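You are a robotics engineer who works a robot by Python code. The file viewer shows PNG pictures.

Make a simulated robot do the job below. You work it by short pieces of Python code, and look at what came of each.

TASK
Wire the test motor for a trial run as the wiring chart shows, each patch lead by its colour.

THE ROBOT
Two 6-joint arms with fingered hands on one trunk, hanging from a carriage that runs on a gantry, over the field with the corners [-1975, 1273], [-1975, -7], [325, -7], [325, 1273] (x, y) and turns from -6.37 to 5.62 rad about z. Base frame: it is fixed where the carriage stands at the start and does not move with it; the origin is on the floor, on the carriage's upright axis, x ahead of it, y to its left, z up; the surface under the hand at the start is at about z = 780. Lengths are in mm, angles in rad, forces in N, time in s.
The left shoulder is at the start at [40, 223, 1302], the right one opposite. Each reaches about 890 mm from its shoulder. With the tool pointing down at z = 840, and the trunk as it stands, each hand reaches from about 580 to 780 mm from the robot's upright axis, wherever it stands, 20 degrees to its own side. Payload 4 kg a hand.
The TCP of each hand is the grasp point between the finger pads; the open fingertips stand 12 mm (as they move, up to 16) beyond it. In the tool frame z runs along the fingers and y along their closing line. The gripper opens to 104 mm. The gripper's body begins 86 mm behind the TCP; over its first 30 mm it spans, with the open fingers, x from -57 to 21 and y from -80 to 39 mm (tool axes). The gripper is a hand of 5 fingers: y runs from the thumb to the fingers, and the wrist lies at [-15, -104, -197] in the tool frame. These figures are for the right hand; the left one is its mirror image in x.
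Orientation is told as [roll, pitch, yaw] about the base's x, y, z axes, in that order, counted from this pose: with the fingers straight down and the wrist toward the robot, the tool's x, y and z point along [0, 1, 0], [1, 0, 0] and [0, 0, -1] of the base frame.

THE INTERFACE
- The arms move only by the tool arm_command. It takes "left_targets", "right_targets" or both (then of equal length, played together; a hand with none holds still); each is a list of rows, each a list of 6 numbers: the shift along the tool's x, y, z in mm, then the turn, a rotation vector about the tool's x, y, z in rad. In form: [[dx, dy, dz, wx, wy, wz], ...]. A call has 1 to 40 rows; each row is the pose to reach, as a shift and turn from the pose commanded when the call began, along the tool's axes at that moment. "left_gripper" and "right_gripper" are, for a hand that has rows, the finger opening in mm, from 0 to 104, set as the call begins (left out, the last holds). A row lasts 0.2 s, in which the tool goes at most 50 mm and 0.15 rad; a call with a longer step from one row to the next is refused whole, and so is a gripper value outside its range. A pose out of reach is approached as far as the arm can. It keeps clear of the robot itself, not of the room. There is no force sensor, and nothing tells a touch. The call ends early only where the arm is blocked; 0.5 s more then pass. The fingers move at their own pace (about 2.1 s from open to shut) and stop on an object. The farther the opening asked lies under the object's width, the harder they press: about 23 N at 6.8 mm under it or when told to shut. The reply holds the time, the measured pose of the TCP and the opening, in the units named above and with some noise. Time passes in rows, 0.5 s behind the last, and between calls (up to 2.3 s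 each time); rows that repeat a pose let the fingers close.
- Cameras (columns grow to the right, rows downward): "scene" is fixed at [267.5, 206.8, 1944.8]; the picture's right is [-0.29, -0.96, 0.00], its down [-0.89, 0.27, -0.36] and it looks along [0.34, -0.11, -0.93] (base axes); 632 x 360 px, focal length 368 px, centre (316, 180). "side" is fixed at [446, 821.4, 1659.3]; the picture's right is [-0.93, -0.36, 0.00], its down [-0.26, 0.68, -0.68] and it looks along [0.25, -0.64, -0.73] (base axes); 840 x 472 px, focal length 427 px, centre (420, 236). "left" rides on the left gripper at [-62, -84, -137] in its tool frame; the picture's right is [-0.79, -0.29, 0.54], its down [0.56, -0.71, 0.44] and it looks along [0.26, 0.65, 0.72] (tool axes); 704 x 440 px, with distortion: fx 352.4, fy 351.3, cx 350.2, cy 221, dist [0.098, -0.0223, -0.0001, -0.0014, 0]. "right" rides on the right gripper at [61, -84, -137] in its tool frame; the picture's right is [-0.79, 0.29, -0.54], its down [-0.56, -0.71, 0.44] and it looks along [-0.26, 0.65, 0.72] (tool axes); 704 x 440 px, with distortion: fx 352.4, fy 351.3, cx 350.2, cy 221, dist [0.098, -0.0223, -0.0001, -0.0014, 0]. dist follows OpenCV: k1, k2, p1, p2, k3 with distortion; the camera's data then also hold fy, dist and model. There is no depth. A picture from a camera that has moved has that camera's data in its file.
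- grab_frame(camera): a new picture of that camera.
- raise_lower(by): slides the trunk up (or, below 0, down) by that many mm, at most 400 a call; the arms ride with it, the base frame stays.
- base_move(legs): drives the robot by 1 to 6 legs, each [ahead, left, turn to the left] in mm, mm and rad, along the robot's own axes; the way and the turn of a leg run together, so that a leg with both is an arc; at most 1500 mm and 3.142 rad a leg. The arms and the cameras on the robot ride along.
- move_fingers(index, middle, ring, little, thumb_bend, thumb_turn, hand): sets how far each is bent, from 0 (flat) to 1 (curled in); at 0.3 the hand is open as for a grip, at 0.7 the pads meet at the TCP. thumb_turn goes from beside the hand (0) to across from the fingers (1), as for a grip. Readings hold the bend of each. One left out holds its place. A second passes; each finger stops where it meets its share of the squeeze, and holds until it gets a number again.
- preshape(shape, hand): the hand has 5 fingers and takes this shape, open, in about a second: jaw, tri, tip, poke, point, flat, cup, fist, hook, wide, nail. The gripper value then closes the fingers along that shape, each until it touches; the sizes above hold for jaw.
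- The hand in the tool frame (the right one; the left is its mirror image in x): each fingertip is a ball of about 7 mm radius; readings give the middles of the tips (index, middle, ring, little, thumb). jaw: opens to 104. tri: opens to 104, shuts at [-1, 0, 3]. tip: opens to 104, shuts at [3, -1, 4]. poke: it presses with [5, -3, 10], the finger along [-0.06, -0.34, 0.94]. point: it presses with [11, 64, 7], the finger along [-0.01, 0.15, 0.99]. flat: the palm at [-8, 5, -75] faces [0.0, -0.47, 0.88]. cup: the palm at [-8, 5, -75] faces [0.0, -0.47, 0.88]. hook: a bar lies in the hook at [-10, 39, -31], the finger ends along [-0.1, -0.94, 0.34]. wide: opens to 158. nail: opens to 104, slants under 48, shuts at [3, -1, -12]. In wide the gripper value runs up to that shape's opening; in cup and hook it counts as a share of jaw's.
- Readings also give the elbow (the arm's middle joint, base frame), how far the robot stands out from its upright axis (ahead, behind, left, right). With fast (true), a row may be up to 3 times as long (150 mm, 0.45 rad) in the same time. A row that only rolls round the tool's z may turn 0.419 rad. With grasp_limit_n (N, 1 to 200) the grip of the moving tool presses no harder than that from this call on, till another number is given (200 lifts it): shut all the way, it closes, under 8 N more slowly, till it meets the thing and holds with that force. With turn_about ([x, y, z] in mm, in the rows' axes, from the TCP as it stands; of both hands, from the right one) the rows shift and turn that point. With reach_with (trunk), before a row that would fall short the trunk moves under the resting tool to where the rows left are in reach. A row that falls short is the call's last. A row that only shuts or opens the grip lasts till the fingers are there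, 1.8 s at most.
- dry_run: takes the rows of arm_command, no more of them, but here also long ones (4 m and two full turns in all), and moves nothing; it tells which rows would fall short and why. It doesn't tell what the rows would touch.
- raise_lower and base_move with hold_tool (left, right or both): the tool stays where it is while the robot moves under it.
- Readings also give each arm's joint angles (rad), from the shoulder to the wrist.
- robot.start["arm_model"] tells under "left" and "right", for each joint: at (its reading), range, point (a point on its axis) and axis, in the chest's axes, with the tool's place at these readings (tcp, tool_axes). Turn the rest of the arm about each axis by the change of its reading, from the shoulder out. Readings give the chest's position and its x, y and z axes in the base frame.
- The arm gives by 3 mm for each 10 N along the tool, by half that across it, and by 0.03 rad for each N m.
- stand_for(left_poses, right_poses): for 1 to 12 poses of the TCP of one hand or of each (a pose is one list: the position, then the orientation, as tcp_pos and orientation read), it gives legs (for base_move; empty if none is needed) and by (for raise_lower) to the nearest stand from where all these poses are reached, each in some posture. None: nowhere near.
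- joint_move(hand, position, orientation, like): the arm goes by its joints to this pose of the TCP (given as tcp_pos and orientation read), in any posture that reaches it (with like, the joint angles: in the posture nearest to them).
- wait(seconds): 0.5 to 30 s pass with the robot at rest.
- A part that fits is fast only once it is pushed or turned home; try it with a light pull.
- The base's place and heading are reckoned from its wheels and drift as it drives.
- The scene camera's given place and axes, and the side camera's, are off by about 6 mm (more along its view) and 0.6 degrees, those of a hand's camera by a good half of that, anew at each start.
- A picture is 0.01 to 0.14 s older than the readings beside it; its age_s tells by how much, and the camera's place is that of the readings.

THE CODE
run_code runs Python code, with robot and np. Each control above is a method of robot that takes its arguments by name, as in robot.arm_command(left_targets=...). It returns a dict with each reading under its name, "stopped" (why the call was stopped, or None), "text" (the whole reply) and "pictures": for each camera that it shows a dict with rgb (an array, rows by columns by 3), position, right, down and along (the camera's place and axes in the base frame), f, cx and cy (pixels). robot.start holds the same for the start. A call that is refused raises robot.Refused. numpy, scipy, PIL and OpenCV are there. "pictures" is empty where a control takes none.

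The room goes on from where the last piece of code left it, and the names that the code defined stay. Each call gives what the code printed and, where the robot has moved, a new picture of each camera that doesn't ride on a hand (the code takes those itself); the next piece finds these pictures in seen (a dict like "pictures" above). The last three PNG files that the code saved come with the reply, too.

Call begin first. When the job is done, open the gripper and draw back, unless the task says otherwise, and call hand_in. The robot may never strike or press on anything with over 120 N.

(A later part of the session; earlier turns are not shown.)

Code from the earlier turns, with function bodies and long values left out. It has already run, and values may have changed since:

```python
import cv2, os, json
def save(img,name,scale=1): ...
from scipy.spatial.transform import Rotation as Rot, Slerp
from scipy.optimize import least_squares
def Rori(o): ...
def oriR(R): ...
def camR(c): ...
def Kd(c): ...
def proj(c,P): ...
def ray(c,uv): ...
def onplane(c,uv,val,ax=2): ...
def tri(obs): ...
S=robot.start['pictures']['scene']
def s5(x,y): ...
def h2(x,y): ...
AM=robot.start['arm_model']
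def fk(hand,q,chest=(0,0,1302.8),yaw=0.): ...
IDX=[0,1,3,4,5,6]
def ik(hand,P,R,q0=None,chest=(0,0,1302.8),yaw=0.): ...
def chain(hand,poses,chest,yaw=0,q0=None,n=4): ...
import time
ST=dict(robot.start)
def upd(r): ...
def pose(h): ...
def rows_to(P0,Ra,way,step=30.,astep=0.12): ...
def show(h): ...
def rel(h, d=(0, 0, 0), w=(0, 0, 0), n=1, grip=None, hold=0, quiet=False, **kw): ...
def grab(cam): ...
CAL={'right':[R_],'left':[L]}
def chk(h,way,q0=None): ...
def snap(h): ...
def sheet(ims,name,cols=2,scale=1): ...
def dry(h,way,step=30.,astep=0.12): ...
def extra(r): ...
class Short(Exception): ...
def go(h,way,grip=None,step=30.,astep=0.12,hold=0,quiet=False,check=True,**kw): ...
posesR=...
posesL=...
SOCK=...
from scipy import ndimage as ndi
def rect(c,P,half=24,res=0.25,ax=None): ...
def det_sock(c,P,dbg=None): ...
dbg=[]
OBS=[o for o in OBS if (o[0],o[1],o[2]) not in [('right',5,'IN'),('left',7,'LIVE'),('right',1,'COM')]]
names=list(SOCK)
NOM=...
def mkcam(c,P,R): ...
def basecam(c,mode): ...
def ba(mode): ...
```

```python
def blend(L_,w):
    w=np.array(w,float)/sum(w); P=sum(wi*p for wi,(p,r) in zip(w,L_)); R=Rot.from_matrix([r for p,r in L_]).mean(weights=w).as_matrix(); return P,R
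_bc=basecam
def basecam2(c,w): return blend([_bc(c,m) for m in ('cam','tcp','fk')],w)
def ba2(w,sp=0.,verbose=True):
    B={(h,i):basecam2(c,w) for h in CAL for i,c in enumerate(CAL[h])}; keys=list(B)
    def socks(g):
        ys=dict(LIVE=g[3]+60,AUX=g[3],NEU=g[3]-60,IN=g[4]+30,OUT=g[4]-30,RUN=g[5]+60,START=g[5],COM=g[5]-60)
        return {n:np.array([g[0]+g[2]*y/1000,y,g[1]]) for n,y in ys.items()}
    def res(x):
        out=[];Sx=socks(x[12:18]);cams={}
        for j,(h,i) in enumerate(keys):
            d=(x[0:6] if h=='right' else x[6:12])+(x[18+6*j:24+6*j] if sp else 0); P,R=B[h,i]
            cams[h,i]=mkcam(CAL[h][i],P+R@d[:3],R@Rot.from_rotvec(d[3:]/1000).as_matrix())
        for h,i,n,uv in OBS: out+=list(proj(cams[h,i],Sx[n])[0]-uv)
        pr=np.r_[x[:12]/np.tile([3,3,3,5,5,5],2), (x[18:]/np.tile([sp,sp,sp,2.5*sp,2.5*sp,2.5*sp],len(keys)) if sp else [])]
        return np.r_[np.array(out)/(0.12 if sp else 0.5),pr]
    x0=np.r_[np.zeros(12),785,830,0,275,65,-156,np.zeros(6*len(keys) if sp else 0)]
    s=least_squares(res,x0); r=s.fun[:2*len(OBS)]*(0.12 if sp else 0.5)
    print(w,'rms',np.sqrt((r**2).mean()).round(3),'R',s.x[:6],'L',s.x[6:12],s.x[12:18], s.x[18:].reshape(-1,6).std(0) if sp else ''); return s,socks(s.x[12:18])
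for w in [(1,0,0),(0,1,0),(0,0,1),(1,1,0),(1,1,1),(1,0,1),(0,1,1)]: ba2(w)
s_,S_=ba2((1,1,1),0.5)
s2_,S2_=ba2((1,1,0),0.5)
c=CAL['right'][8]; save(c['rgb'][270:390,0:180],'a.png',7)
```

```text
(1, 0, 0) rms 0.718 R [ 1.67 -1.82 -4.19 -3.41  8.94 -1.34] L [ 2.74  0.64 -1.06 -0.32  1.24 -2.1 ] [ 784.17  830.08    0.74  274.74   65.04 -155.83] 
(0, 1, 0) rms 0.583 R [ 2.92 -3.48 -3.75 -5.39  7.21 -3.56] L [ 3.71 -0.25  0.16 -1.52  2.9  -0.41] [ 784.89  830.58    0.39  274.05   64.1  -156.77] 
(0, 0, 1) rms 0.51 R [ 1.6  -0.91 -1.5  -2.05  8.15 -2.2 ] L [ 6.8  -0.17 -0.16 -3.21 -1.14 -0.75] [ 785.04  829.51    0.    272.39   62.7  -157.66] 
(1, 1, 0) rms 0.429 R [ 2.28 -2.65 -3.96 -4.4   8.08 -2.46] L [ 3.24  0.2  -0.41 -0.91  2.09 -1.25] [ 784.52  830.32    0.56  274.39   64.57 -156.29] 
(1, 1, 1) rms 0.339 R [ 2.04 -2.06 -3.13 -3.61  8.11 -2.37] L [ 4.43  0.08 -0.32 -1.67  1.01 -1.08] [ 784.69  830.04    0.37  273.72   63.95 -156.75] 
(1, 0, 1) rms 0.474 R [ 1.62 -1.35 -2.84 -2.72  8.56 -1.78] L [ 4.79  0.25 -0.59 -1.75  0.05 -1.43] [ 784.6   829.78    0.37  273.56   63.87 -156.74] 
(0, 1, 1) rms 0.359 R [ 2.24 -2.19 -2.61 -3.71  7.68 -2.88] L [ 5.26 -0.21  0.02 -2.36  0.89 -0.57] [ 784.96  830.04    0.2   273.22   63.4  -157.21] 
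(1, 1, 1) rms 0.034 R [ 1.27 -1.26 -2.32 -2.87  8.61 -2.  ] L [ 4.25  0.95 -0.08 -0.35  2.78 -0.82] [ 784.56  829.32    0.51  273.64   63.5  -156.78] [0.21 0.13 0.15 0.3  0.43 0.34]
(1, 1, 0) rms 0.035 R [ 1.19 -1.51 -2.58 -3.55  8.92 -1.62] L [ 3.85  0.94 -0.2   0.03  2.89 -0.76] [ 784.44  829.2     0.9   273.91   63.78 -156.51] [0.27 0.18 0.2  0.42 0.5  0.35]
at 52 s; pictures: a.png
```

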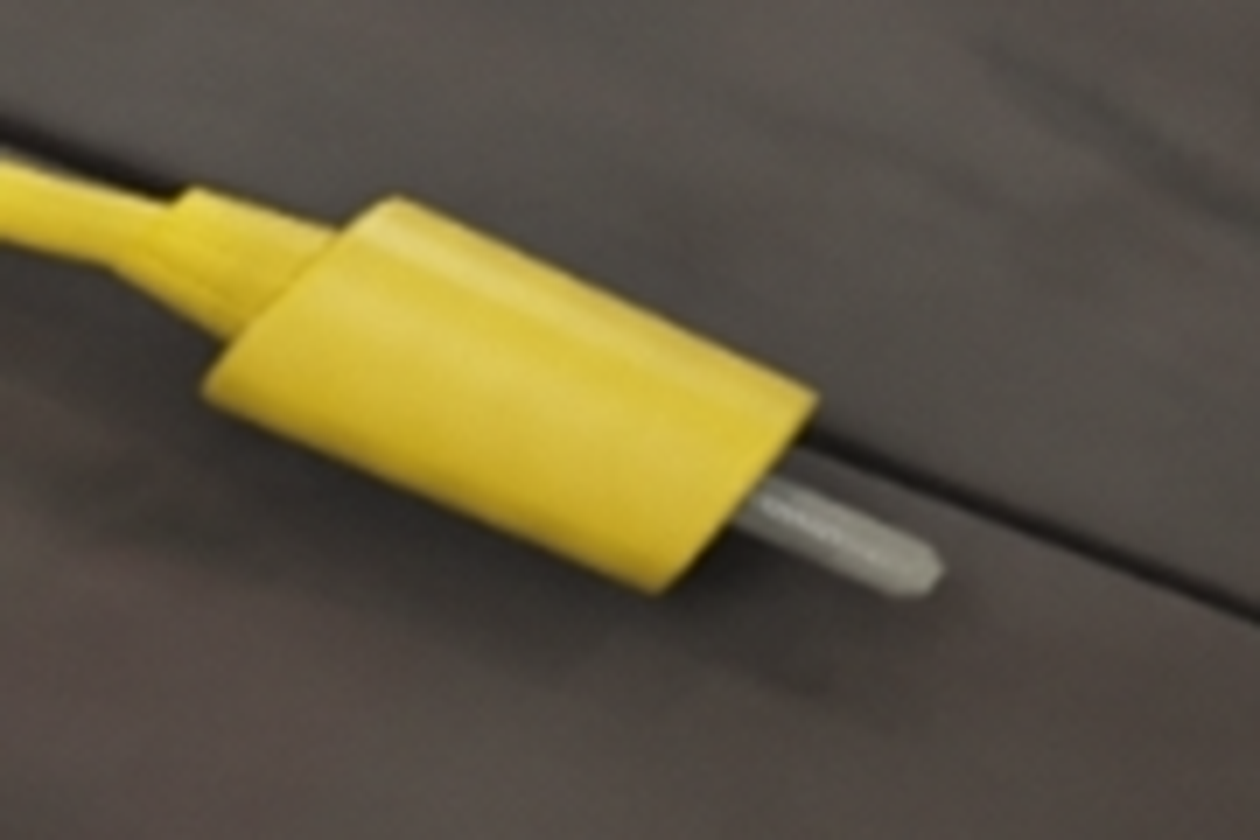

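```python
MNT={'right':s_.x[:6].copy(),'left':s_.x[6:12].copy()}
SOCK={n:p.copy() for n,p in S_.items()}; SOCK0={n:p.copy() for n,p in S_.items()}
CH={'p':np.array([0.4,-0.3,1302.8]),'yaw':0.}
def tcp_est(c):
    h=c['hand']; p,r=NOM[h]
    Rc=camR(c)@r.T; A=(np.array(c['position'])-Rc@p,Rc)
    P,R,_,_=fk(h,c.get('q',robot.start[h+'_joint angles']),c.get('chest',CH['p']),c.get('cyaw',0.))
    return blend([A,c['tcp'],(P,Rot.from_matrix(R).as_matrix())],(1,1,1))
def cal(c):
    h=c['hand']; P,R=tcp_est(c); p,r=NOM[h]; d=MNT[h]; Pc=P+R@p; Rc=R@r
    o=mkcam(c,Pc+Rc@d[:3],Rc@Rot.from_rotvec(d[3:]/1000).as_matrix()); o['T']=(P,R); return o
def snap(h):
    c=grab(h); c['tcp']=pose(h); c['q']=list(ST[h+'_joint angles']); c['chest']=list(ST['chest position']); c['hand']=h
    c['cyaw']=np.arctan2(ST['chest axes'][0][1],ST['chest axes'][0][0]); return cal(c)
CC={h:[cal(c) for c in CAL[h]] for h in CAL}
def chroma(rgb,col):
    f=rgb.astype(np.float32); r,g,b=f[...,0],f[...,1],f[...,2]
    if col=='yellow': return np.minimum(r,g)-b
    if col=='red': return r-np.maximum(g,b)
    if col=='green': return g-np.maximum(r,b)
    if col=='blue': return b-r
def frame(a):
    a=np.array(a,float); a/=np.linalg.norm(a); e1=np.cross(a,[0,0,1.]); e1/=np.linalg.norm(e1); return a,e1,np.cross(e1,a)
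DIM=dict(rb=8.,Lb=28.,rp=2.,Lp=15.)
def cyl_pts(c,F,a,r,s0,s1,nside=14,nend=12,front=True,rear=True):
    # silhouette points of a cylinder from s0 to s1 along a (F = centre of front face); returns 3D points and inward helpers
    a=a/np.linalg.norm(a); v=c['position']-F; vp=v-(v@a)*a; dist=np.linalg.norm(vp); u=vp/dist; w=np.cross(a,u)
    th=np.arccos(min(r/dist,0.99)); pts=[];tan=[];kind=[]
    for sg in (1,-1):
        for s in np.linspace(s0,s1,nside+2)[1:-1]:
            pts.append(F+s*a+r*(np.cos(th)*u+sg*np.sin(th)*w)); tan.append(a); kind.append(0)
    for s,sg,on,k in ((s1,1,front,1),(s0,-1,rear,2)):
        if not on: continue
        vis=((c['position']-(F+s*a))@a)*sg>0
        angs=np.linspace(th,2*np.pi-th,nend+2)[1:-1] if vis else np.linspace(-th,th,nend+2)[1:-1]
        for t in angs:
            pts.append(F+s*a+r*(np.cos(t)*u+np.sin(t)*w)); tan.append(-np.sin(t)*u+np.cos(t)*w); kind.append(k)
    return np.array(pts),np.array(tan),np.array(kind)
def sil(c,F,a,r,s0,s1,**k):
    pts,tan,kind=cyl_pts(c,F,a,r,s0,s1,**k); uv=proj(c,pts); t=proj(c,pts+0.05*tan)-uv; t/=np.linalg.norm(t,axis=1)[:,None]+1e-12
    n=np.stack([t[:,1],-t[:,0]],1); ctr=proj(c,F+a*(s0+s1)/2)[0]; n*=np.sign(((uv-ctr)*n).sum(1))[:,None]
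    return uv,n,kind
def edges(img,uv,n,rng,minstep=25):
    s=np.arange(-rng-2,rng+2.01,0.25); out=[]
    for p,nn in zip(uv,n):
        q=p+s[:,None]*nn
        if q[:,0].min()<1 or q[:,1].min()<1 or q[:,0].max()>img.shape[1]-2 or q[:,1].max()>img.shape[0]-2: out.append(None); continue
        pr=ndi.map_coordinates(img,[q[:,1],q[:,0]],order=1); g=-ndi.gaussian_filter1d(pr,2.5,order=1)
        i=8+np.argmax(g[8:-8]); hi=pr[i-8];lo=pr[i+8]
        if hi-lo<minstep or i in(8,len(s)-9): out.append(None); continue
        d=0.5*(g[i-1]-g[i+1])/(g[i-1]-2*g[i]+g[i+1]-1e-9)
        out.append(p+(s[i]+0.25*d)*nn)
    return out
def fit_plug(cams,col,F,a,prior=None,dims=False,rngs=(8,5,3,2),zflat=None,masks=None):
    F=np.array(F,float); a0,e1,e2=frame(a); imgs=[chroma(c['rgb'],col) for c in cams]
    x=np.r_[F,0,0,DIM['rb'],DIM['Lb']]; x0=x.copy()
    def ax(x): v=a0+e1*x[3]+e2*x[4]; return v/np.linalg.norm(v)
    for rng in rngs:
        E=[]
        for j,(c,im) in enumerate(zip(cams,imgs)):
            uv,n,kind=sil(c,x[:3],ax(x),x[5],-x[6],0); e=edges(im,uv,n,rng)
            ok=np.array([p is not None for p in e])
            if masks is not None and masks[j] is not None: ok&=masks[j](cyl_pts(c,x[:3],ax(x),x[5],-x[6],0)[0])
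            E.append((ok,np.array([p for p,o in zip(e,ok) if o]).reshape(-1,2)))
        def res(x):
            out=[]
            for c,(ok,e) in zip(cams,E):
                uv,n,kind=sil(c,x[:3],ax(x),x[5],-x[6],0); out+=list(((uv[ok]-e)*n[ok]).sum(1))
            out+=list((x[5:]-x0[5:])*(0.05 if dims else 100))+list((x[:3]-x0[:3])*0.01)+list(x[3:5]*0.3)
            if zflat is not None: out+=[(x[2]-zflat)*5,ax(x)[2]*100]
            return np.array(out)
        s=least_squares(res,x,loss='cauchy',f_scale=max(0.35,rng/5)); x=s.x
    ne=sum(ok.sum() for ok,e in E)
    return dict(F=x[:3],a=ax(x),rb=x[5],Lb=x[6],n=[int(ok.sum()) for ok,e in E],med=float(np.median(np.abs(s.fun[:ne]))),E=E)
def overlay(c,f,half=55,sc=6,extra_pts=()):
    ctr=proj(c,f['F']-4*f['a'])[0]; x0,y0=int(ctr[0]-half),int(ctr[1]-half)
    M=np.array([[sc,0,-x0*sc+(sc-1)/2],[0,sc,-y0*sc+(sc-1)/2]],float); im=cv2.warpAffine(c['rgb'],M,(2*half*sc,2*half*sc),flags=cv2.INTER_CUBIC)
    def dot(p,col,r=1):
        q=M@np.r_[p,1]; cv2.circle(im,(int(round(q[0])),int(round(q[1]))),r,col,-1)
    for p in sil(c,f['F'],f['a'],f['rb'],-f['Lb'],0)[0]: dot(p,(255,0,255),2)
    for p in sil(c,f['F'],f['a'],DIM['rp'],0,DIM['Lp']-1.5,nside=6,front=False,rear=False)[0]: dot(p,(0,255,255),2)
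    dot(proj(c,f['F']+f['a']*DIM['Lp'])[0],(255,0,0),2)
    for P in extra_pts: dot(proj(c,P)[0],(0,255,0),2)
    return im
c=CC['right'][8]
F=onplane(c,(738/7,270+497/7),788); B=onplane(c,(300/7,270+290/7),788); print(F,B,np.linalg.norm(F-B), onplane(c,(940/7,270+578/7),788))
cams=[CC['right'][i] for i in (8,10,0,3)]
f=fit_plug(cams,'yellow',F,F-B,dims=True); print({k:v for k,v in f.items() if k!='E'})
sheet([overlay(c,f) for c in cams],'a.png',2)
```

```text
[ 577.47 -214.27  788.  ] [ 580.29 -186.6   788.  ] 27.817055057165383 [ 577.08 -227.98  788.  ]
{'F': array([ 577.56, -213.84,  788.84]), 'a': array([-0.12, -0.99,  0.07]), 'rb': np.float64(6.858539751309706), 'Lb': np.float64(28.29380938944025), 'n': [47, 48, 49, 49], 'med': 0.3468929422749101}
at 52 s; pictures: a.png
```

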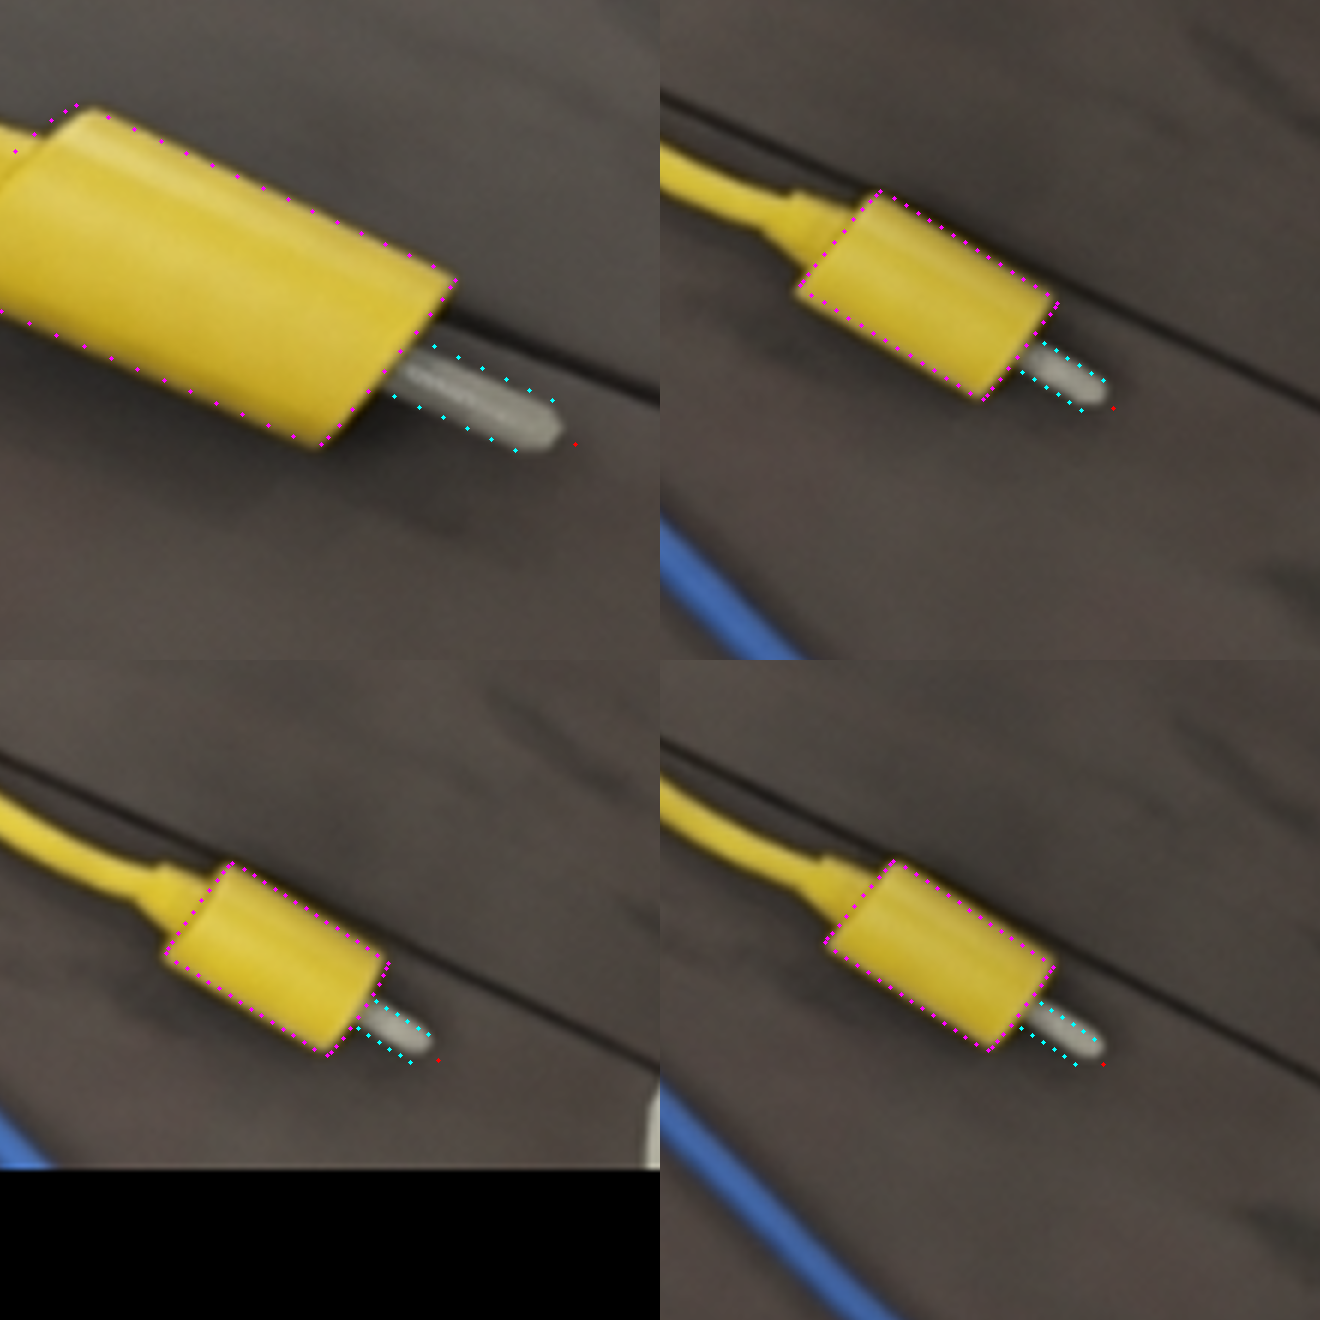

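```python
DIM.update(rb=7.,Lb=28.,rp=2.,Lp=14.)
def rodr(a,t):
    x,y,z=a; c=np.cos(t); s=np.sin(t); C=1-c
    return np.array([[c+x*x*C,x*y*C-z*s,x*z*C+y*s],[y*x*C+z*s,c+y*y*C,y*z*C-x*s],[z*x*C-y*s,z*y*C+x*s,c+z*z*C]])
_M={h:(np.array(AM[h]['point']),np.array([np.array(a)/max(np.linalg.norm(a),1e-9) for a in AM[h]['axis']]),np.array(AM[h]['at']),np.array(AM[h]['tcp']),Rot.from_matrix(np.array(AM[h]['tool_axes']).T).as_matrix()) for h in AM}
def fk(hand,q,chest=(0,0,1302.8),yaw=0.):
    PT,AX,at,tcp,TA=_M[hand]; Rm=rodr((0,0,1),yaw); t=np.array(chest,float); pts=np.empty((7,3));axs=np.empty((7,3))
    for i in range(7):
        p=PT[i]; pts[i]=Rm@p+t; axs[i]=Rm@AX[i]
        if i==2: continue
        Rm=Rm@rodr(AX[i],q[i]-at[i]); t=pts[i]-Rm@p
    return Rm@tcp+t, Rm@TA, pts, axs
def logR(R):
    v=np.array([R[2,1]-R[1,2],R[0,2]-R[2,0],R[1,0]-R[0,1]])/2; s=np.linalg.norm(v); c=(np.trace(R)-1)/2
    return v*(np.arctan2(s,c)/s) if s>1e-9 else v
def ik(hand,P,R,q0=None,chest=(0,0,1302.8),yaw=0.,its=40):
    m=AM[hand]; q0=np.array(m['at'] if q0 is None else q0,float)
    rg=np.array(m['range'])[IDX]; x=np.clip(q0[IDX],rg[:,0]+1e-3,rg[:,1]-1e-3); q=q0.copy()
    for it in range(its):
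        q[IDX]=x; p,Rr,pts,axs=fk(hand,q,chest,yaw)
        e=np.concatenate([P-p,200*logR(R@Rr.T)])
        if e@e<0.01: break
        J=np.hstack([np.cross(axs[IDX],p-pts[IDX]),200*axs[IDX]]).T
        dx=np.linalg.solve(J.T@J+50*np.eye(6),J.T@e); dx*=min(1,0.4/np.abs(dx).max())
        x=np.clip(x+dx,rg[:,0],rg[:,1])
    return q.copy(),float(np.linalg.norm(e)),pts
def Rgrasp(a,tilt=0.,roll=0.):
    # right hand: tool x toward the pin direction a, tool z down; tilt leans the hand back from the pin, roll is about the pin
    a=np.array(a,float); a/=np.linalg.norm(a); z=np.array([0,0,-1.]); z=z-(z@a)*a; z/=np.linalg.norm(z)
    R=np.array([a,np.cross(z,a),z]).T
    return rodr(a,roll)@R@rodr((0,1,0),tilt)
print(Rgrasp((1,0,0),0.1,0.3), Rgrasp((1,0,0),0.1,0.3)@np.array([-15,-104,-197]))
def margin(q):
    return min((q[1]+0.2)*3,q[3]-0.35,2.4-q[3],1.95-abs(q[5]),abs(q[5])-0.3,2.8-abs(q[4]),2.9-abs(q[6]))
def qseed(rel_yaw): return np.array([0.4,0.,0,1.3,0.45*rel_yaw,-1.2,-rel_yaw])
P1=[((625,355,791),(0,1,0)),((563,310,791),(0,1,0)),((533,400,791),(0,1,0)),((509,485,791),(0,1,0))]
I1=[35,215,275,335]
out=[]
for psi in (0,-0.3,-0.6,-0.9):
  for bx in (100,200,300):
    for by in range(500,1000,100):
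      for cz in (1303,1400):
        ms=[]
        for P,a in P1:
            q,e,_=ik('right',np.array(P,float),Rgrasp(a,0.08),qseed(-psi),(bx,by,cz),psi,20); ms.append(margin(q) if e<1 else -9)
        for y in I1:
            q,e,_=ik('right',np.array([760,y,833.]),Rgrasp((1,0,0),0.08,0.15),qseed(-1.57-psi),(bx,by,cz),psi,20); ms.append(margin(q) if e<1 else -9)
        out.append((sum(m>0 for m in ms),min(ms),psi,bx,by,cz,np.round(ms,2)))
out.sort(key=lambda o:(-o[0],-o[1]))
for o in out[:14]: print(o)
```

```text
[[ 1.    0.    0.1 ]
 [-0.03 -0.96  0.29]
 [ 0.1  -0.3  -0.95]] [-34.59  41.87 216.56]
(np.int64(8), np.float64(0.13738196964454252), 0, 300, 700, 1400, array([0.38, 0.2 , 0.28, 0.14, 0.26, 0.6 , 0.54, 0.51]))
(np.int64(7), np.float64(-0.13847469014705485), 0, 300, 700, 1303, array([ 0.28,  0.25,  0.13, -0.14,  0.62,  0.3 ,  0.25,  0.23]))
(np.int64(7), -9, 0, 200, 700, 1400, array([ 0.48,  0.38,  0.44,  0.19, -9.  ,  0.29,  0.44,  0.5 ]))
(np.int64(7), -9, 0, 200, 800, 1303, array([ 0.55,  0.26,  0.37,  0.23, -9.  ,  0.45,  0.52,  0.44]))
(np.int64(7), -9, 0, 300, 800, 1400, array([ 0.24,  0.04,  0.11,  0.21, -9.  ,  0.66,  0.65,  0.58]))
(np.int64(7), -9, -0.3, 300, 800, 1303, array([ 0.55,  0.51,  0.29,  0.16, -9.  ,  0.61,  0.52,  0.39]))
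(np.int64(7), -9, -0.3, 300, 800, 1400, array([ 0.58,  0.5 ,  0.51,  0.49, -9.  ,  0.1 ,  0.39,  0.43]))
(np.int64(7), -9, -0.3, 300, 900, 1303, array([ 0.71,  0.54,  0.48,  0.28, -9.  ,  0.02,  0.47,  0.57]))
(np.int64(6), -9, 0, 200, 600, 1303, array([ 0.46,  0.31, -0.2 , -9.  ,  0.53,  0.37,  0.34,  0.06]))
(np.int64(6), -9, 0, 200, 600, 1400, array([ 0.52,  0.47,  0.06, -9.  , -9.  ,  0.49,  0.46,  0.15]))
(np.int64(6), -9, 0, 200, 700, 1303, array([ 0.49,  0.4 ,  0.26, -0.02, -9.  ,  0.46,  0.4 ,  0.36]))
(np.int64(6), -9, 0, 200, 800, 1400, array([ 0.4 ,  0.27,  0.32,  0.39, -9.  , -9.  ,  0.12,  0.35]))
(np.int64(6), -9, 0, 200, 900, 1303, array([ 0.42,  0.15,  0.11,  0.3 , -9.  , -9.  ,  0.22,  0.53]))
(np.int64(6), -9, 0, 300, 600, 1400, array([ 0.46,  0.34, -0.02, -9.  ,  0.72,  0.52,  0.42,  0.02]))
at 52 s; pictures: none, as the robot has not moved
```

```python
from scipy.optimize import minimize
# spheres (tool frame of right hand, radius)
HS=np.array([[0,0,-5,28],[-12,5,-45,48],[-18,-10,-90,55],[-15,-55,-135,45],[61,-84,-137,32],[-15,-104,-197,62]],float)
def spheres(hand,P,R,pts):
    H=HS.copy()
    if hand=='left': H[:,0]*=-1
    S=[np.c_[P+H[:,:3]@R.T,H[:,3]]]
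    for s in (0,0.35,0.7): S.append(np.r_[pts[3]*(1-s)+pts[4]*s,62][None])
    d=(pts[4]-pts[3]); 
    w2=pts[5]; a5=None
    S.append(np.r_[pts[4],50][None]); 
    return np.vstack(S)
def armS(hand,q,ch,yaw):
    P,R,pts,axs=fk(hand,q,ch,yaw); S=spheres(hand,P,R,pts)
    f=axs[4]*np.sign(axs[4]@(pts[5]-pts[4])); w0=pts[4]+f*((pts[5]-pts[4])@f)
    S=np.vstack([S,np.r_[w0,58],np.r_[(w0+pts[4])/2,45]])
    return P,R,pts,S
BOX=[((785,180,780),(935,370,915)),((785,0,780),(885,130,880)),((785,-250,780),(840,-62,880)),((830,-370,780),(950,-20,900)),((935,-180,780),(1100,340,1300)),((1060,-500,0),(1200,2000,2500)),((0,-600,0),(1200,-438,2500)),((438,-500,700),(1100,2000,790)),((780,720,780),(1100,1200,1050)),((520,620,780),(780,1200,840))]
BLO=np.array([b[0] for b in BOX],float);BHI=np.array([b[1] for b in BOX],float)
def envclear(S):
    d=np.linalg.norm(np.maximum(np.maximum(BLO[None]-S[:,None,:3],S[:,None,:3]-BHI[None]),0),axis=2)-S[:,3:4]; return d
def sclear(A,B): return np.linalg.norm(A[:,None,:3]-B[None,:,:3],axis=2)-A[:,3:4]-B[None,:,3]
def obs_cost(ql,ch,yaw,SR,T,side=1,verbose=False,hand='left',ang=0.5):
    P,R,pts,S=armS(hand,ql,ch,yaw); p,r=NOM[hand]; C=P+R@p; Rc=R@r; v=T-C; d=np.linalg.norm(v); u=v/d; k=Rc.T@u
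    px=350+352*k[0]/max(k[2],.05); py=221+351*k[1]/max(k[2],.05)
    if hand=='right': px=704-px
    pen=lambda x:np.maximum(x,0)**2
    c=d/100+pen(430-px)/400+pen(px-620)/400+pen(70-py)/400+pen(py-360)/400+pen(0.4-k[2])*100
    c+=30*(np.arcsin(np.clip(u[0],-1,1))-ang)**2+3*pen(-u[2]-0.35)*5
    ec=envclear(S); sc=sclear(S,SR); c+=pen(35-ec).sum()/100+pen(40-sc).sum()/100
    c+=300*(pen(-0.2-ql[1])+pen(0.35-ql[3])+pen(ql[3]-2.35)+pen(abs(ql[5])-1.9)+pen(abs(ql[4])-2.6)+pen(abs(ql[6])-2.7)+pen(-0.7-ql[0])+pen(0.3-abs(ql[5])))
    t=np.clip(((SR[1:,:3]-C)@u),0,d); occ=np.linalg.norm(C+t[:,None]*u-SR[1:,:3],axis=1)-SR[1:,3]; c+=pen(-occ).sum()/100
    if verbose: print('  d',d.round(),'u',u,'px',px.round(),py.round(),'env',ec.min().round(),'self',sc.min().round(),'ql',ql[IDX],'P',P.round(),'o',oriR(R))
    return c
def best_obs(qr,ch,yaw,T,seeds=None,verbose=True,ang=0.5):
    SR=armS('right',qr,ch,yaw)[3]; best=None
    for s in (seeds or [[0.3,-0.1,0,1.4,0,-1.0,0.8],[0.2,0.,0,1.2,0.7,-1.0,-0.8],[0.4,-0.1,0,1.0,1.2,-1.2,-1.5]]):
        s=np.array(s,float)
        def fun(x): q=s.copy(); q[IDX]=x; return obs_cost(q,ch,yaw,SR,T,ang=ang)
        r=minimize(fun,s[IDX],method='SLSQP',options=dict(maxiter=60))
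        if best is None or r.fun<best[0]: q=s.copy(); q[IDX]=r.x; best=(r.fun,q)
    if verbose: obs_cost(best[1],ch,yaw,SR,T,verbose=True,ang=ang)
    return best
t0=time.time()
T=np.array([780,215,830.])
for psi,bx,by,cz in [(0,300,700,1400),(0,300,550,1400),(0,300,550,1303),(-0.3,250,650,1400),(-0.3,250,650,1303),(-0.6,250,750,1350),(-0.6,300,700,1350),(0.3,200,380,1350)]:
    qr,e,_=ik('right',np.array([750,215,833.]),Rgrasp((1,0,0),0.08,0.25),qseed(-1.57-psi),(bx,by,cz),psi)
    print(psi,bx,by,cz,'qr',qr[IDX],round(e,1)); b=best_obs(qr,(bx,by,cz),psi,T); print('  cost',b[0])
print(time.time()-t0)
```

```text
0 300 700 1400 qr [ 0.15  0.34  1.3  -0.06 -1.38  1.58] 0.0
  d 588.0 u [ 0.43 -0.88 -0.17] px 620.0 356.0 env 35.0 self 234.0 ql [-0.31 -0.21  1.73  1.84 -1.2  -2.01] P [653. 631. 980.] o [ 0.34 -1.27 -1.35]
  cost 5.96794950669344
0 300 550 1400 qr [ 0.12  0.    1.43 -0.39 -1.48  1.63] 0.0
  d 416.0 u [ 0.44 -0.87 -0.21] px 620.0 360.0 env 35.0 self 68.0 ql [-0.11 -0.21  1.55  1.77 -1.21 -2.1 ] P [717. 467. 971.] o [ 0.68 -1.18 -1.7 ]
  cost 4.240152676839853
0 300 550 1303 qr [ 0.15  0.01  1.7  -0.4  -1.77  1.51] 0.1
  d 506.0 u [ 0.37 -0.88 -0.3 ] px 450.0 186.0 env 34.0 self 178.0 ql [-0.15 -0.21  2.03  0.95 -1.39 -0.59] P [688. 552. 886.] o [-0.63 -0.46 -0.65]
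  cost 5.571099017598256
-0.3 250 650 1400 qr [ 0.61 -0.09  0.68 -0.48 -1.17  1.51] 0.0
  d 355.0 u [ 0.41 -0.86 -0.29] px 620.0 360.0 env 34.0 self 40.0 ql [ 0.16 -0.21  1.23  1.93 -0.76 -2.09] P [770. 418. 954.] o [-0.07 -1.16 -0.96]
  cost 3.7691674965328374
-0.3 250 650 1303 qr [ 0.57 -0.11  1.08 -0.46 -1.49  1.36] 0.0
  d 419.0 u [ 0.4 -0.9 -0.2] px 620.0 360.0 env 34.0 self 73.0 ql [-0.05 -0.21  1.82  1.64 -0.98 -1.95] P [718. 468. 973.] o [ 0.93 -1.11 -2.  ]
  cost 4.4416795208831426
-0.6 250 750 1350 qr [ 0.86 -0.21  0.43 -0.49 -1.09  1.34] 45.2
  d 345.0 u [ 0.46 -0.84 -0.29] px 621.0 360.0 env 35.0 self 40.0 ql [ 0.11 -0.2   1.44  2.04 -0.41 -2.18] P [763. 409. 951.] o [-0.08 -1.16 -0.89]
  cost 3.473830561442785
-0.6 300 700 1350 qr [ 0.74 -0.26  0.58 -0.57 -1.15  1.35] 0.0
  d 371.0 u [ 0.43 -0.87 -0.25] px 608.0 329.0 env 42.0 self 40.0 ql [-0.16 -0.21  1.8   1.7  -0.56 -2.04] P [749. 427. 958.] o [ 0.49 -1.11 -1.49]
  cost 3.820028044957631
0.3 200 380 1350 qr [ 0.25 -0.05  1.42 -0.45 -1.71  1.86] 0.0
  d 363.0 u [ 0.45 -0.86 -0.23] px 620.0 317.0 env 35.0 self 40.0 ql [ 0.39 -0.21  1.1   1.67 -1.3  -2.01] P [745. 424. 955.] o [ 0.65 -1.1  -1.59]
  cost 3.682015349855723
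6.2993323802948
at 52 s; pictures: none, as the robot has not moved
```

```python
for uv in [(70,205),(67,156),(0,228),(90,243),(122,235),(100,303),(60,258)]: print(uv,onplane(S,uv,780))
go('left',((500,290,980),Rori((0,0,0))))
go('right',((500,-270,980),Rori((0,0,0))))
r=upd(robot.raise_lower(by=90)); print(extra(r),ST['chest position'])
r=upd(robot.base_move(legs=[[0,400,0],[260,260,-0.1]])); print(r['text'])
```

```text
(70, 205) [849.76 878.16 780.  ]
(67, 156) [1035.39  876.95  780.  ]
(0, 228) [ 836.26 1099.    780.  ]
(90, 243) [701.66 825.29 780.  ]
(122, 235) [697.98 725.14 780.  ]
(100, 303) [508.01 811.34 780.  ]
(60, 258) [680.92 919.01 780.  ]
left t 53.4 P [496.6 287.1 979.2] o [-0.007, 0.002, 0.005] w 8.0 q [0.244, 0.086, 0.0, 2.119, 0.084, -1.717, 0.052] elb [154.8, 254.4, 978.2] chest [0.6, -0.5, 1302.8]
  err [-3.4 -2.9 -0.8] []
right t 54.7 P [ 498.6 -267.3  980.2] o [0.001, -0.004, 0.002] w 30.0 q [0.26, -0.01, 0.0, 2.112, -0.007, -1.723, -0.005] elb [159.3, -219.4, 973.8] chest [0.4, -0.3, 1302.8]
  err [-1.4  2.7  0.2] []
[] [0.9, 0.1, 1391.2]
t: 61.0
left_tcp_pos: [794.6, 887.4, 1069.1]
left_orientation: [-0.003, 0.006, -0.093]
left_grip_width: 8.0
left_shape: tri
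left_bend: [0.66, 0.66, 0.95, 0.96, 0.67, 1.0]
left_fingertips: [[-6.6, 12.0, 4.1], [10.3, 12.2, 3.6], [25.7, -7.2, -55.4], [42.2, -9.6, -62.1], [0.3, -13.1, 3.3]]
left_joint angles: [0.25, 0.089, 0.0, 2.115, 0.087, -1.723, 0.049]
left_elbow: [446.3, 884.7, 1066.0]
right_tcp_pos: [744.0, 332.6, 1069.9]
right_orientation: [0.002, -0.002, -0.09]
right_grip_width: 30.0
right_shape: tri
right_bend: [0.58, 0.58, 0.95, 0.96, 0.58, 1.0]
right_fingertips: [[6.9, 22.3, 3.8], [-10.5, 21.6, 4.0], [-26.6, -6.7, -55.4], [-42.4, -9.7, -62.6], [0.1, -22.5, 2.9]]
right_joint angles: [0.264, -0.01, 0.0, 2.11, -0.009, -1.728, -0.005]
right_elbow: [411.8, 412.0, 1066.7]
trunk travel left (down, up): [-564.0, 236.0]
robot x, y, heading: [273.1, 644.8, -0.09]
stands out: [559.0, 94.0, 351.0, 330.0]
chest position: [271.8, 645.2, 1391.1]
chest axes: [[0.9958, -0.0916, 0.0], [0.0916, 0.9958, 0.0001], [0.0, -0.0001, 1.0]]
at 61 s; pictures: scene, side
```

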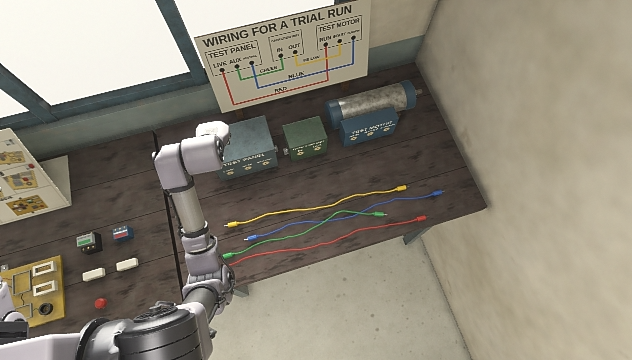

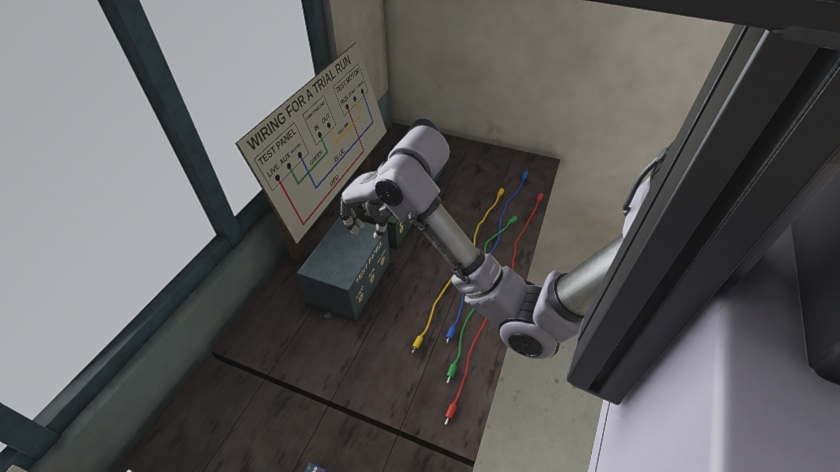

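```python
def cur():
    return np.array(ST['chest position']),np.arctan2(ST['chest axes'][0][1],ST['chest axes'][0][0])
def chk(h,way,q0=None):
    ch,yaw=cur()
    o=chain(h,[pose(h)]+list(way),ch,yaw,np.array(ST[h+'_joint angles']) if q0 is None else q0)
    for (q,e,p) in o[1:]:
        S_=armS(h,q,ch,yaw)[3]; ec=envclear(S_)
        print('  q',q[IDX].round(2),'e',round(e,1),'elb',p[3].round(0),'wr',p[5].round(0),'env',ec[1:].min().round(),np.unravel_index(ec[1:].argmin(),ec[1:].shape))
    return o
WD=np.zeros(4)  # dx,dy,dz,dpsi of the world in the reckoned frame
def setworld(w):
    global WD,SOCK,NRM
    WD=np.array(w,float); c0=np.array([785,60,0.]); Rz=rodr((0,0,1),WD[3])
    SOCK={n:Rz@(p-c0)+c0+WD[:3] for n,p in SOCK0.items()}; NRM=Rz@np.array([1.,0,0])
def W(p):
    c0=np.array([785,60,0.]); return rodr((0,0,1),WD[3])@(np.array(p,float)-c0)+c0+WD[:3]
def det_all(c,skip=(),dbg=None):
    o={}
    for n,P in SOCK.items():
        if n in skip: continue
        if c['position'][0]>P[0]-25: continue
        d=det_sock(c,P)
        if d: d=det_sock(c,d[2],dbg)
        if d: o[n]=d[0]
    return o
USED=set()
def localize(cams,apply=True):
    obs=[(c,det_all(c,USED)) for c in cams]; w0=WD.copy()
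    def res(x):
        setworld(x); out=[]
        for c,o in obs:
            for n,uv in o.items(): out+=list(proj(c,SOCK[n])[0]-uv)
        return np.r_[out,(x-w0)*[0.02,0.02,0.5,10]]
    s=least_squares(res,w0,loss='soft_l1',f_scale=0.7,x_scale=[1,1,1,0.002]); setworld(s.x if apply else w0)
    print('world',s.x[:3],round(s.x[3],4),'rms',np.sqrt((s.fun[:-4]**2).mean()).round(2),[list(o) for c,o in obs]); return s.x
setworld(WD)
views=[((680,250,960),(0,-0.1,0.0)),((660,130,920),(0,-0.25,0.0)),((650,220,890),(0,-0.2,-0.2)),((630,330,900),(0,0,0.0))]
chk('right',[(p,Rori(o)) for p,o in views])
V=[]
for p,o in views:
    try: go('right',(p,Rori(o)),hold=2); V.append(snap('right'))
    except Short as e: print(p,e)
localize(V); localize(V)
sheet(V,'a.png')
```

```text
q [-0.2   0.47  2.09  0.37 -1.1   0.16] e 0.0 elb [ 245.  267. 1085.] wr [ 556.  235. 1146.] env 90.0 (np.int64(0), np.int64(0))
  q [-0.4   0.84  1.81  0.61 -0.45  0.21] e 0.0 elb [ 206.  170. 1168.] wr [ 510.  115. 1085.] env 106.0 (np.int64(0), np.int64(0))
  q [-0.36  0.41  1.92  0.1  -0.72  0.37] e 0.0 elb [ 197.  291. 1084.] wr [ 508.  234. 1063.] env 95.0 (np.int64(0), np.int64(0))
  q [-0.29  0.09  2.1   0.12 -1.17 -0.05] e 0.0 elb [ 221.  393. 1054.] wr [ 526.  315. 1097.] env 105.0 (np.int64(0), np.int64(0))
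right t 62.8 P [682.1 250.8 961.3] o [-0.002, -0.099, 0.0] w 30.0 q [-0.195, 0.469, 0.0, 2.093, 0.37, -1.107, 0.155] elb [247.7, 264.9, 1087.1] chest [272.2, 645.4, 1391.1]
  err [2.1 0.8 1.3] []
right t 64.3 P [659.5 129.6 921.6] o [0.005, -0.247, 0.0] w 30.0 q [-0.408, 0.852, 0.0, 1.812, 0.623, -0.442, 0.215] elb [207.0, 167.5, 1168.7] chest [272.3, 645.4, 1391.1]
  err [-0.5 -0.4  1.6] []
right t 65.7 P [651.9 219.9 888.7] o [-0.002, -0.202, -0.197] w 30.0 q [-0.351, 0.403, 0.0, 1.908, 0.106, -0.717, 0.365] elb [200.2, 294.0, 1086.7] chest [272.2, 644.9, 1391.1]
  err [ 1.9 -0.1 -1.3] []
right t 67.0 P [627.  328.1 897. ] o [-0.005, -0.003, -0.005] w 30.0 q [-0.298, 0.094, 0.0, 2.1, 0.113, -1.148, -0.044] elb [217.6, 392.4, 1052.9] chest [272.1, 645.1, 1391.1]
  err [-3.  -1.9 -3. ] []
world [-0.66 -0.24 -0.01] -0.0001 rms 0.29 [['LIVE', 'AUX', 'NEU', 'RUN'], ['LIVE', 'AUX', 'NEU', 'RUN', 'START'], ['LIVE', 'AUX', 'NEU'], ['LIVE']]
world [-0.66 -0.24 -0.02] -0.0001 rms 0.29 [['LIVE', 'AUX', 'NEU', 'RUN'], ['LIVE', 'AUX', 'NEU', 'RUN', 'START'], ['LIVE', 'AUX', 'NEU'], ['LIVE']]
at 67 s; pictures: scene, side, a.png
```

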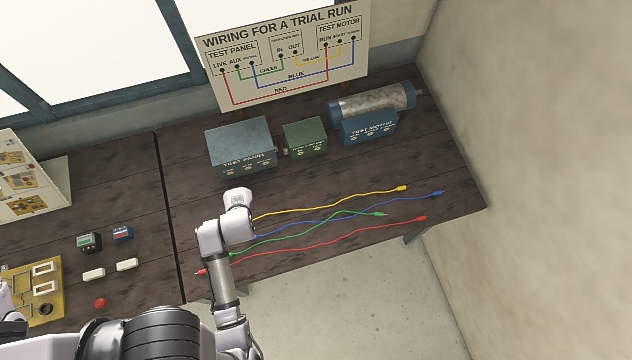

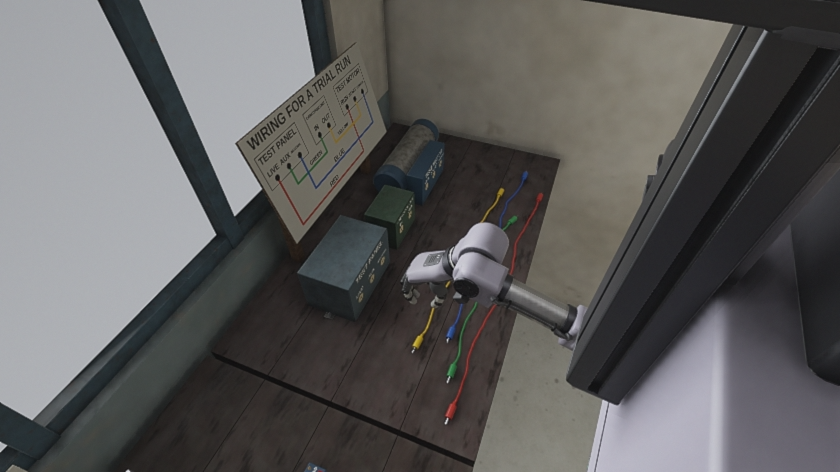

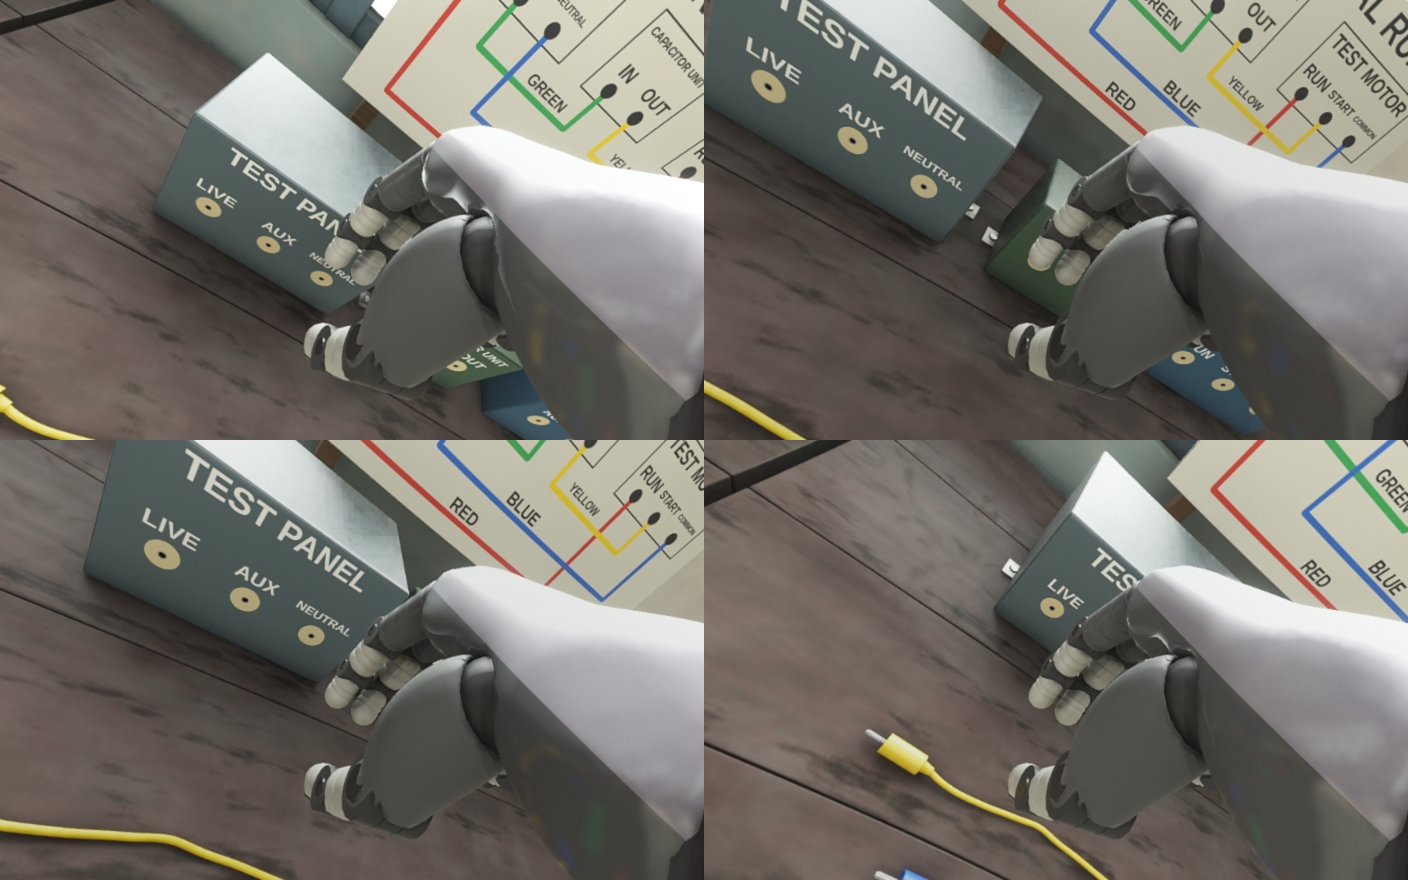

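```python
def pf(f): print('F',f['F'],'a',f['a'].round(3).tolist(),'n',f['n'],'med',round(f['med'],2),'rb',round(f['rb'],2))
def flat_plug(c,col,uvF,uvB,z=787.):
    F=onplane(c,uvF,z);B=onplane(c,uvB,z); return fit_plug([c],col,F,F-B,zflat=z)
c=V[3]; f=flat_plug(c,'yellow',(884-704,742-440),(922-704,765-440)); pf(f)
f2=fit_plug([c,CC['left'][5],CC['left'][7],CC['left'][3]],'yellow',f['F'],f['a']); pf(f2)
TILT=0.07; FX=16.
def grasp_pose(f,up=0.,tilt=None,fx=None):
    a=f['a'].copy(); a[2]=0; a/=np.linalg.norm(a); R=Rgrasp(a,TILT if tilt is None else tilt)
    P=f['F']-a*(FX if fx is None else fx); P[2]=WD[2]+791.5+up; return P,R
go('right',grasp_pose(f,40),grip=32,hold=2); c1=snap('right')
f3=fit_plug([c,c1],'yellow',f['F'],f['a']); pf(f3)
f=fit_plug([c1],'yellow',f['F'],f['a'],zflat=787); pf(f)
save(c1['rgb'],'a.png',2); save(overlay(c1,f),'b.png')
```

```text
F [627.45 384.15 787.01] a [0.078, 0.997, -0.0] n [48] med 0.25 rb 7.0
F [628.17 384.53 786.24] a [0.103, 0.994, -0.036] n [47, 47, 49, 38] med 0.29 rb 7.0
right t 68.1 P [626.2 372.2 832.4] o [0.075, 0.0, -0.078] w 32.0 q [-0.305, -0.047, 0.0, 1.908, 0.049, -0.96, -0.031] elb [220.8, 442.9, 1056.0] chest [272.2, 645.1, 1391.1]
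  err [-0.    4.    0.92] []
F [627.39 384.16 787.  ] a [0.074, 0.997, 0.01] n [48, 36] med 0.22 rb 7.0
F [627.37 384.28 787.  ] a [0.079, 0.997, -0.0] n [36] med 0.17 rb 7.0
at 68 s; pictures: scene, side, a.png, b.png
```

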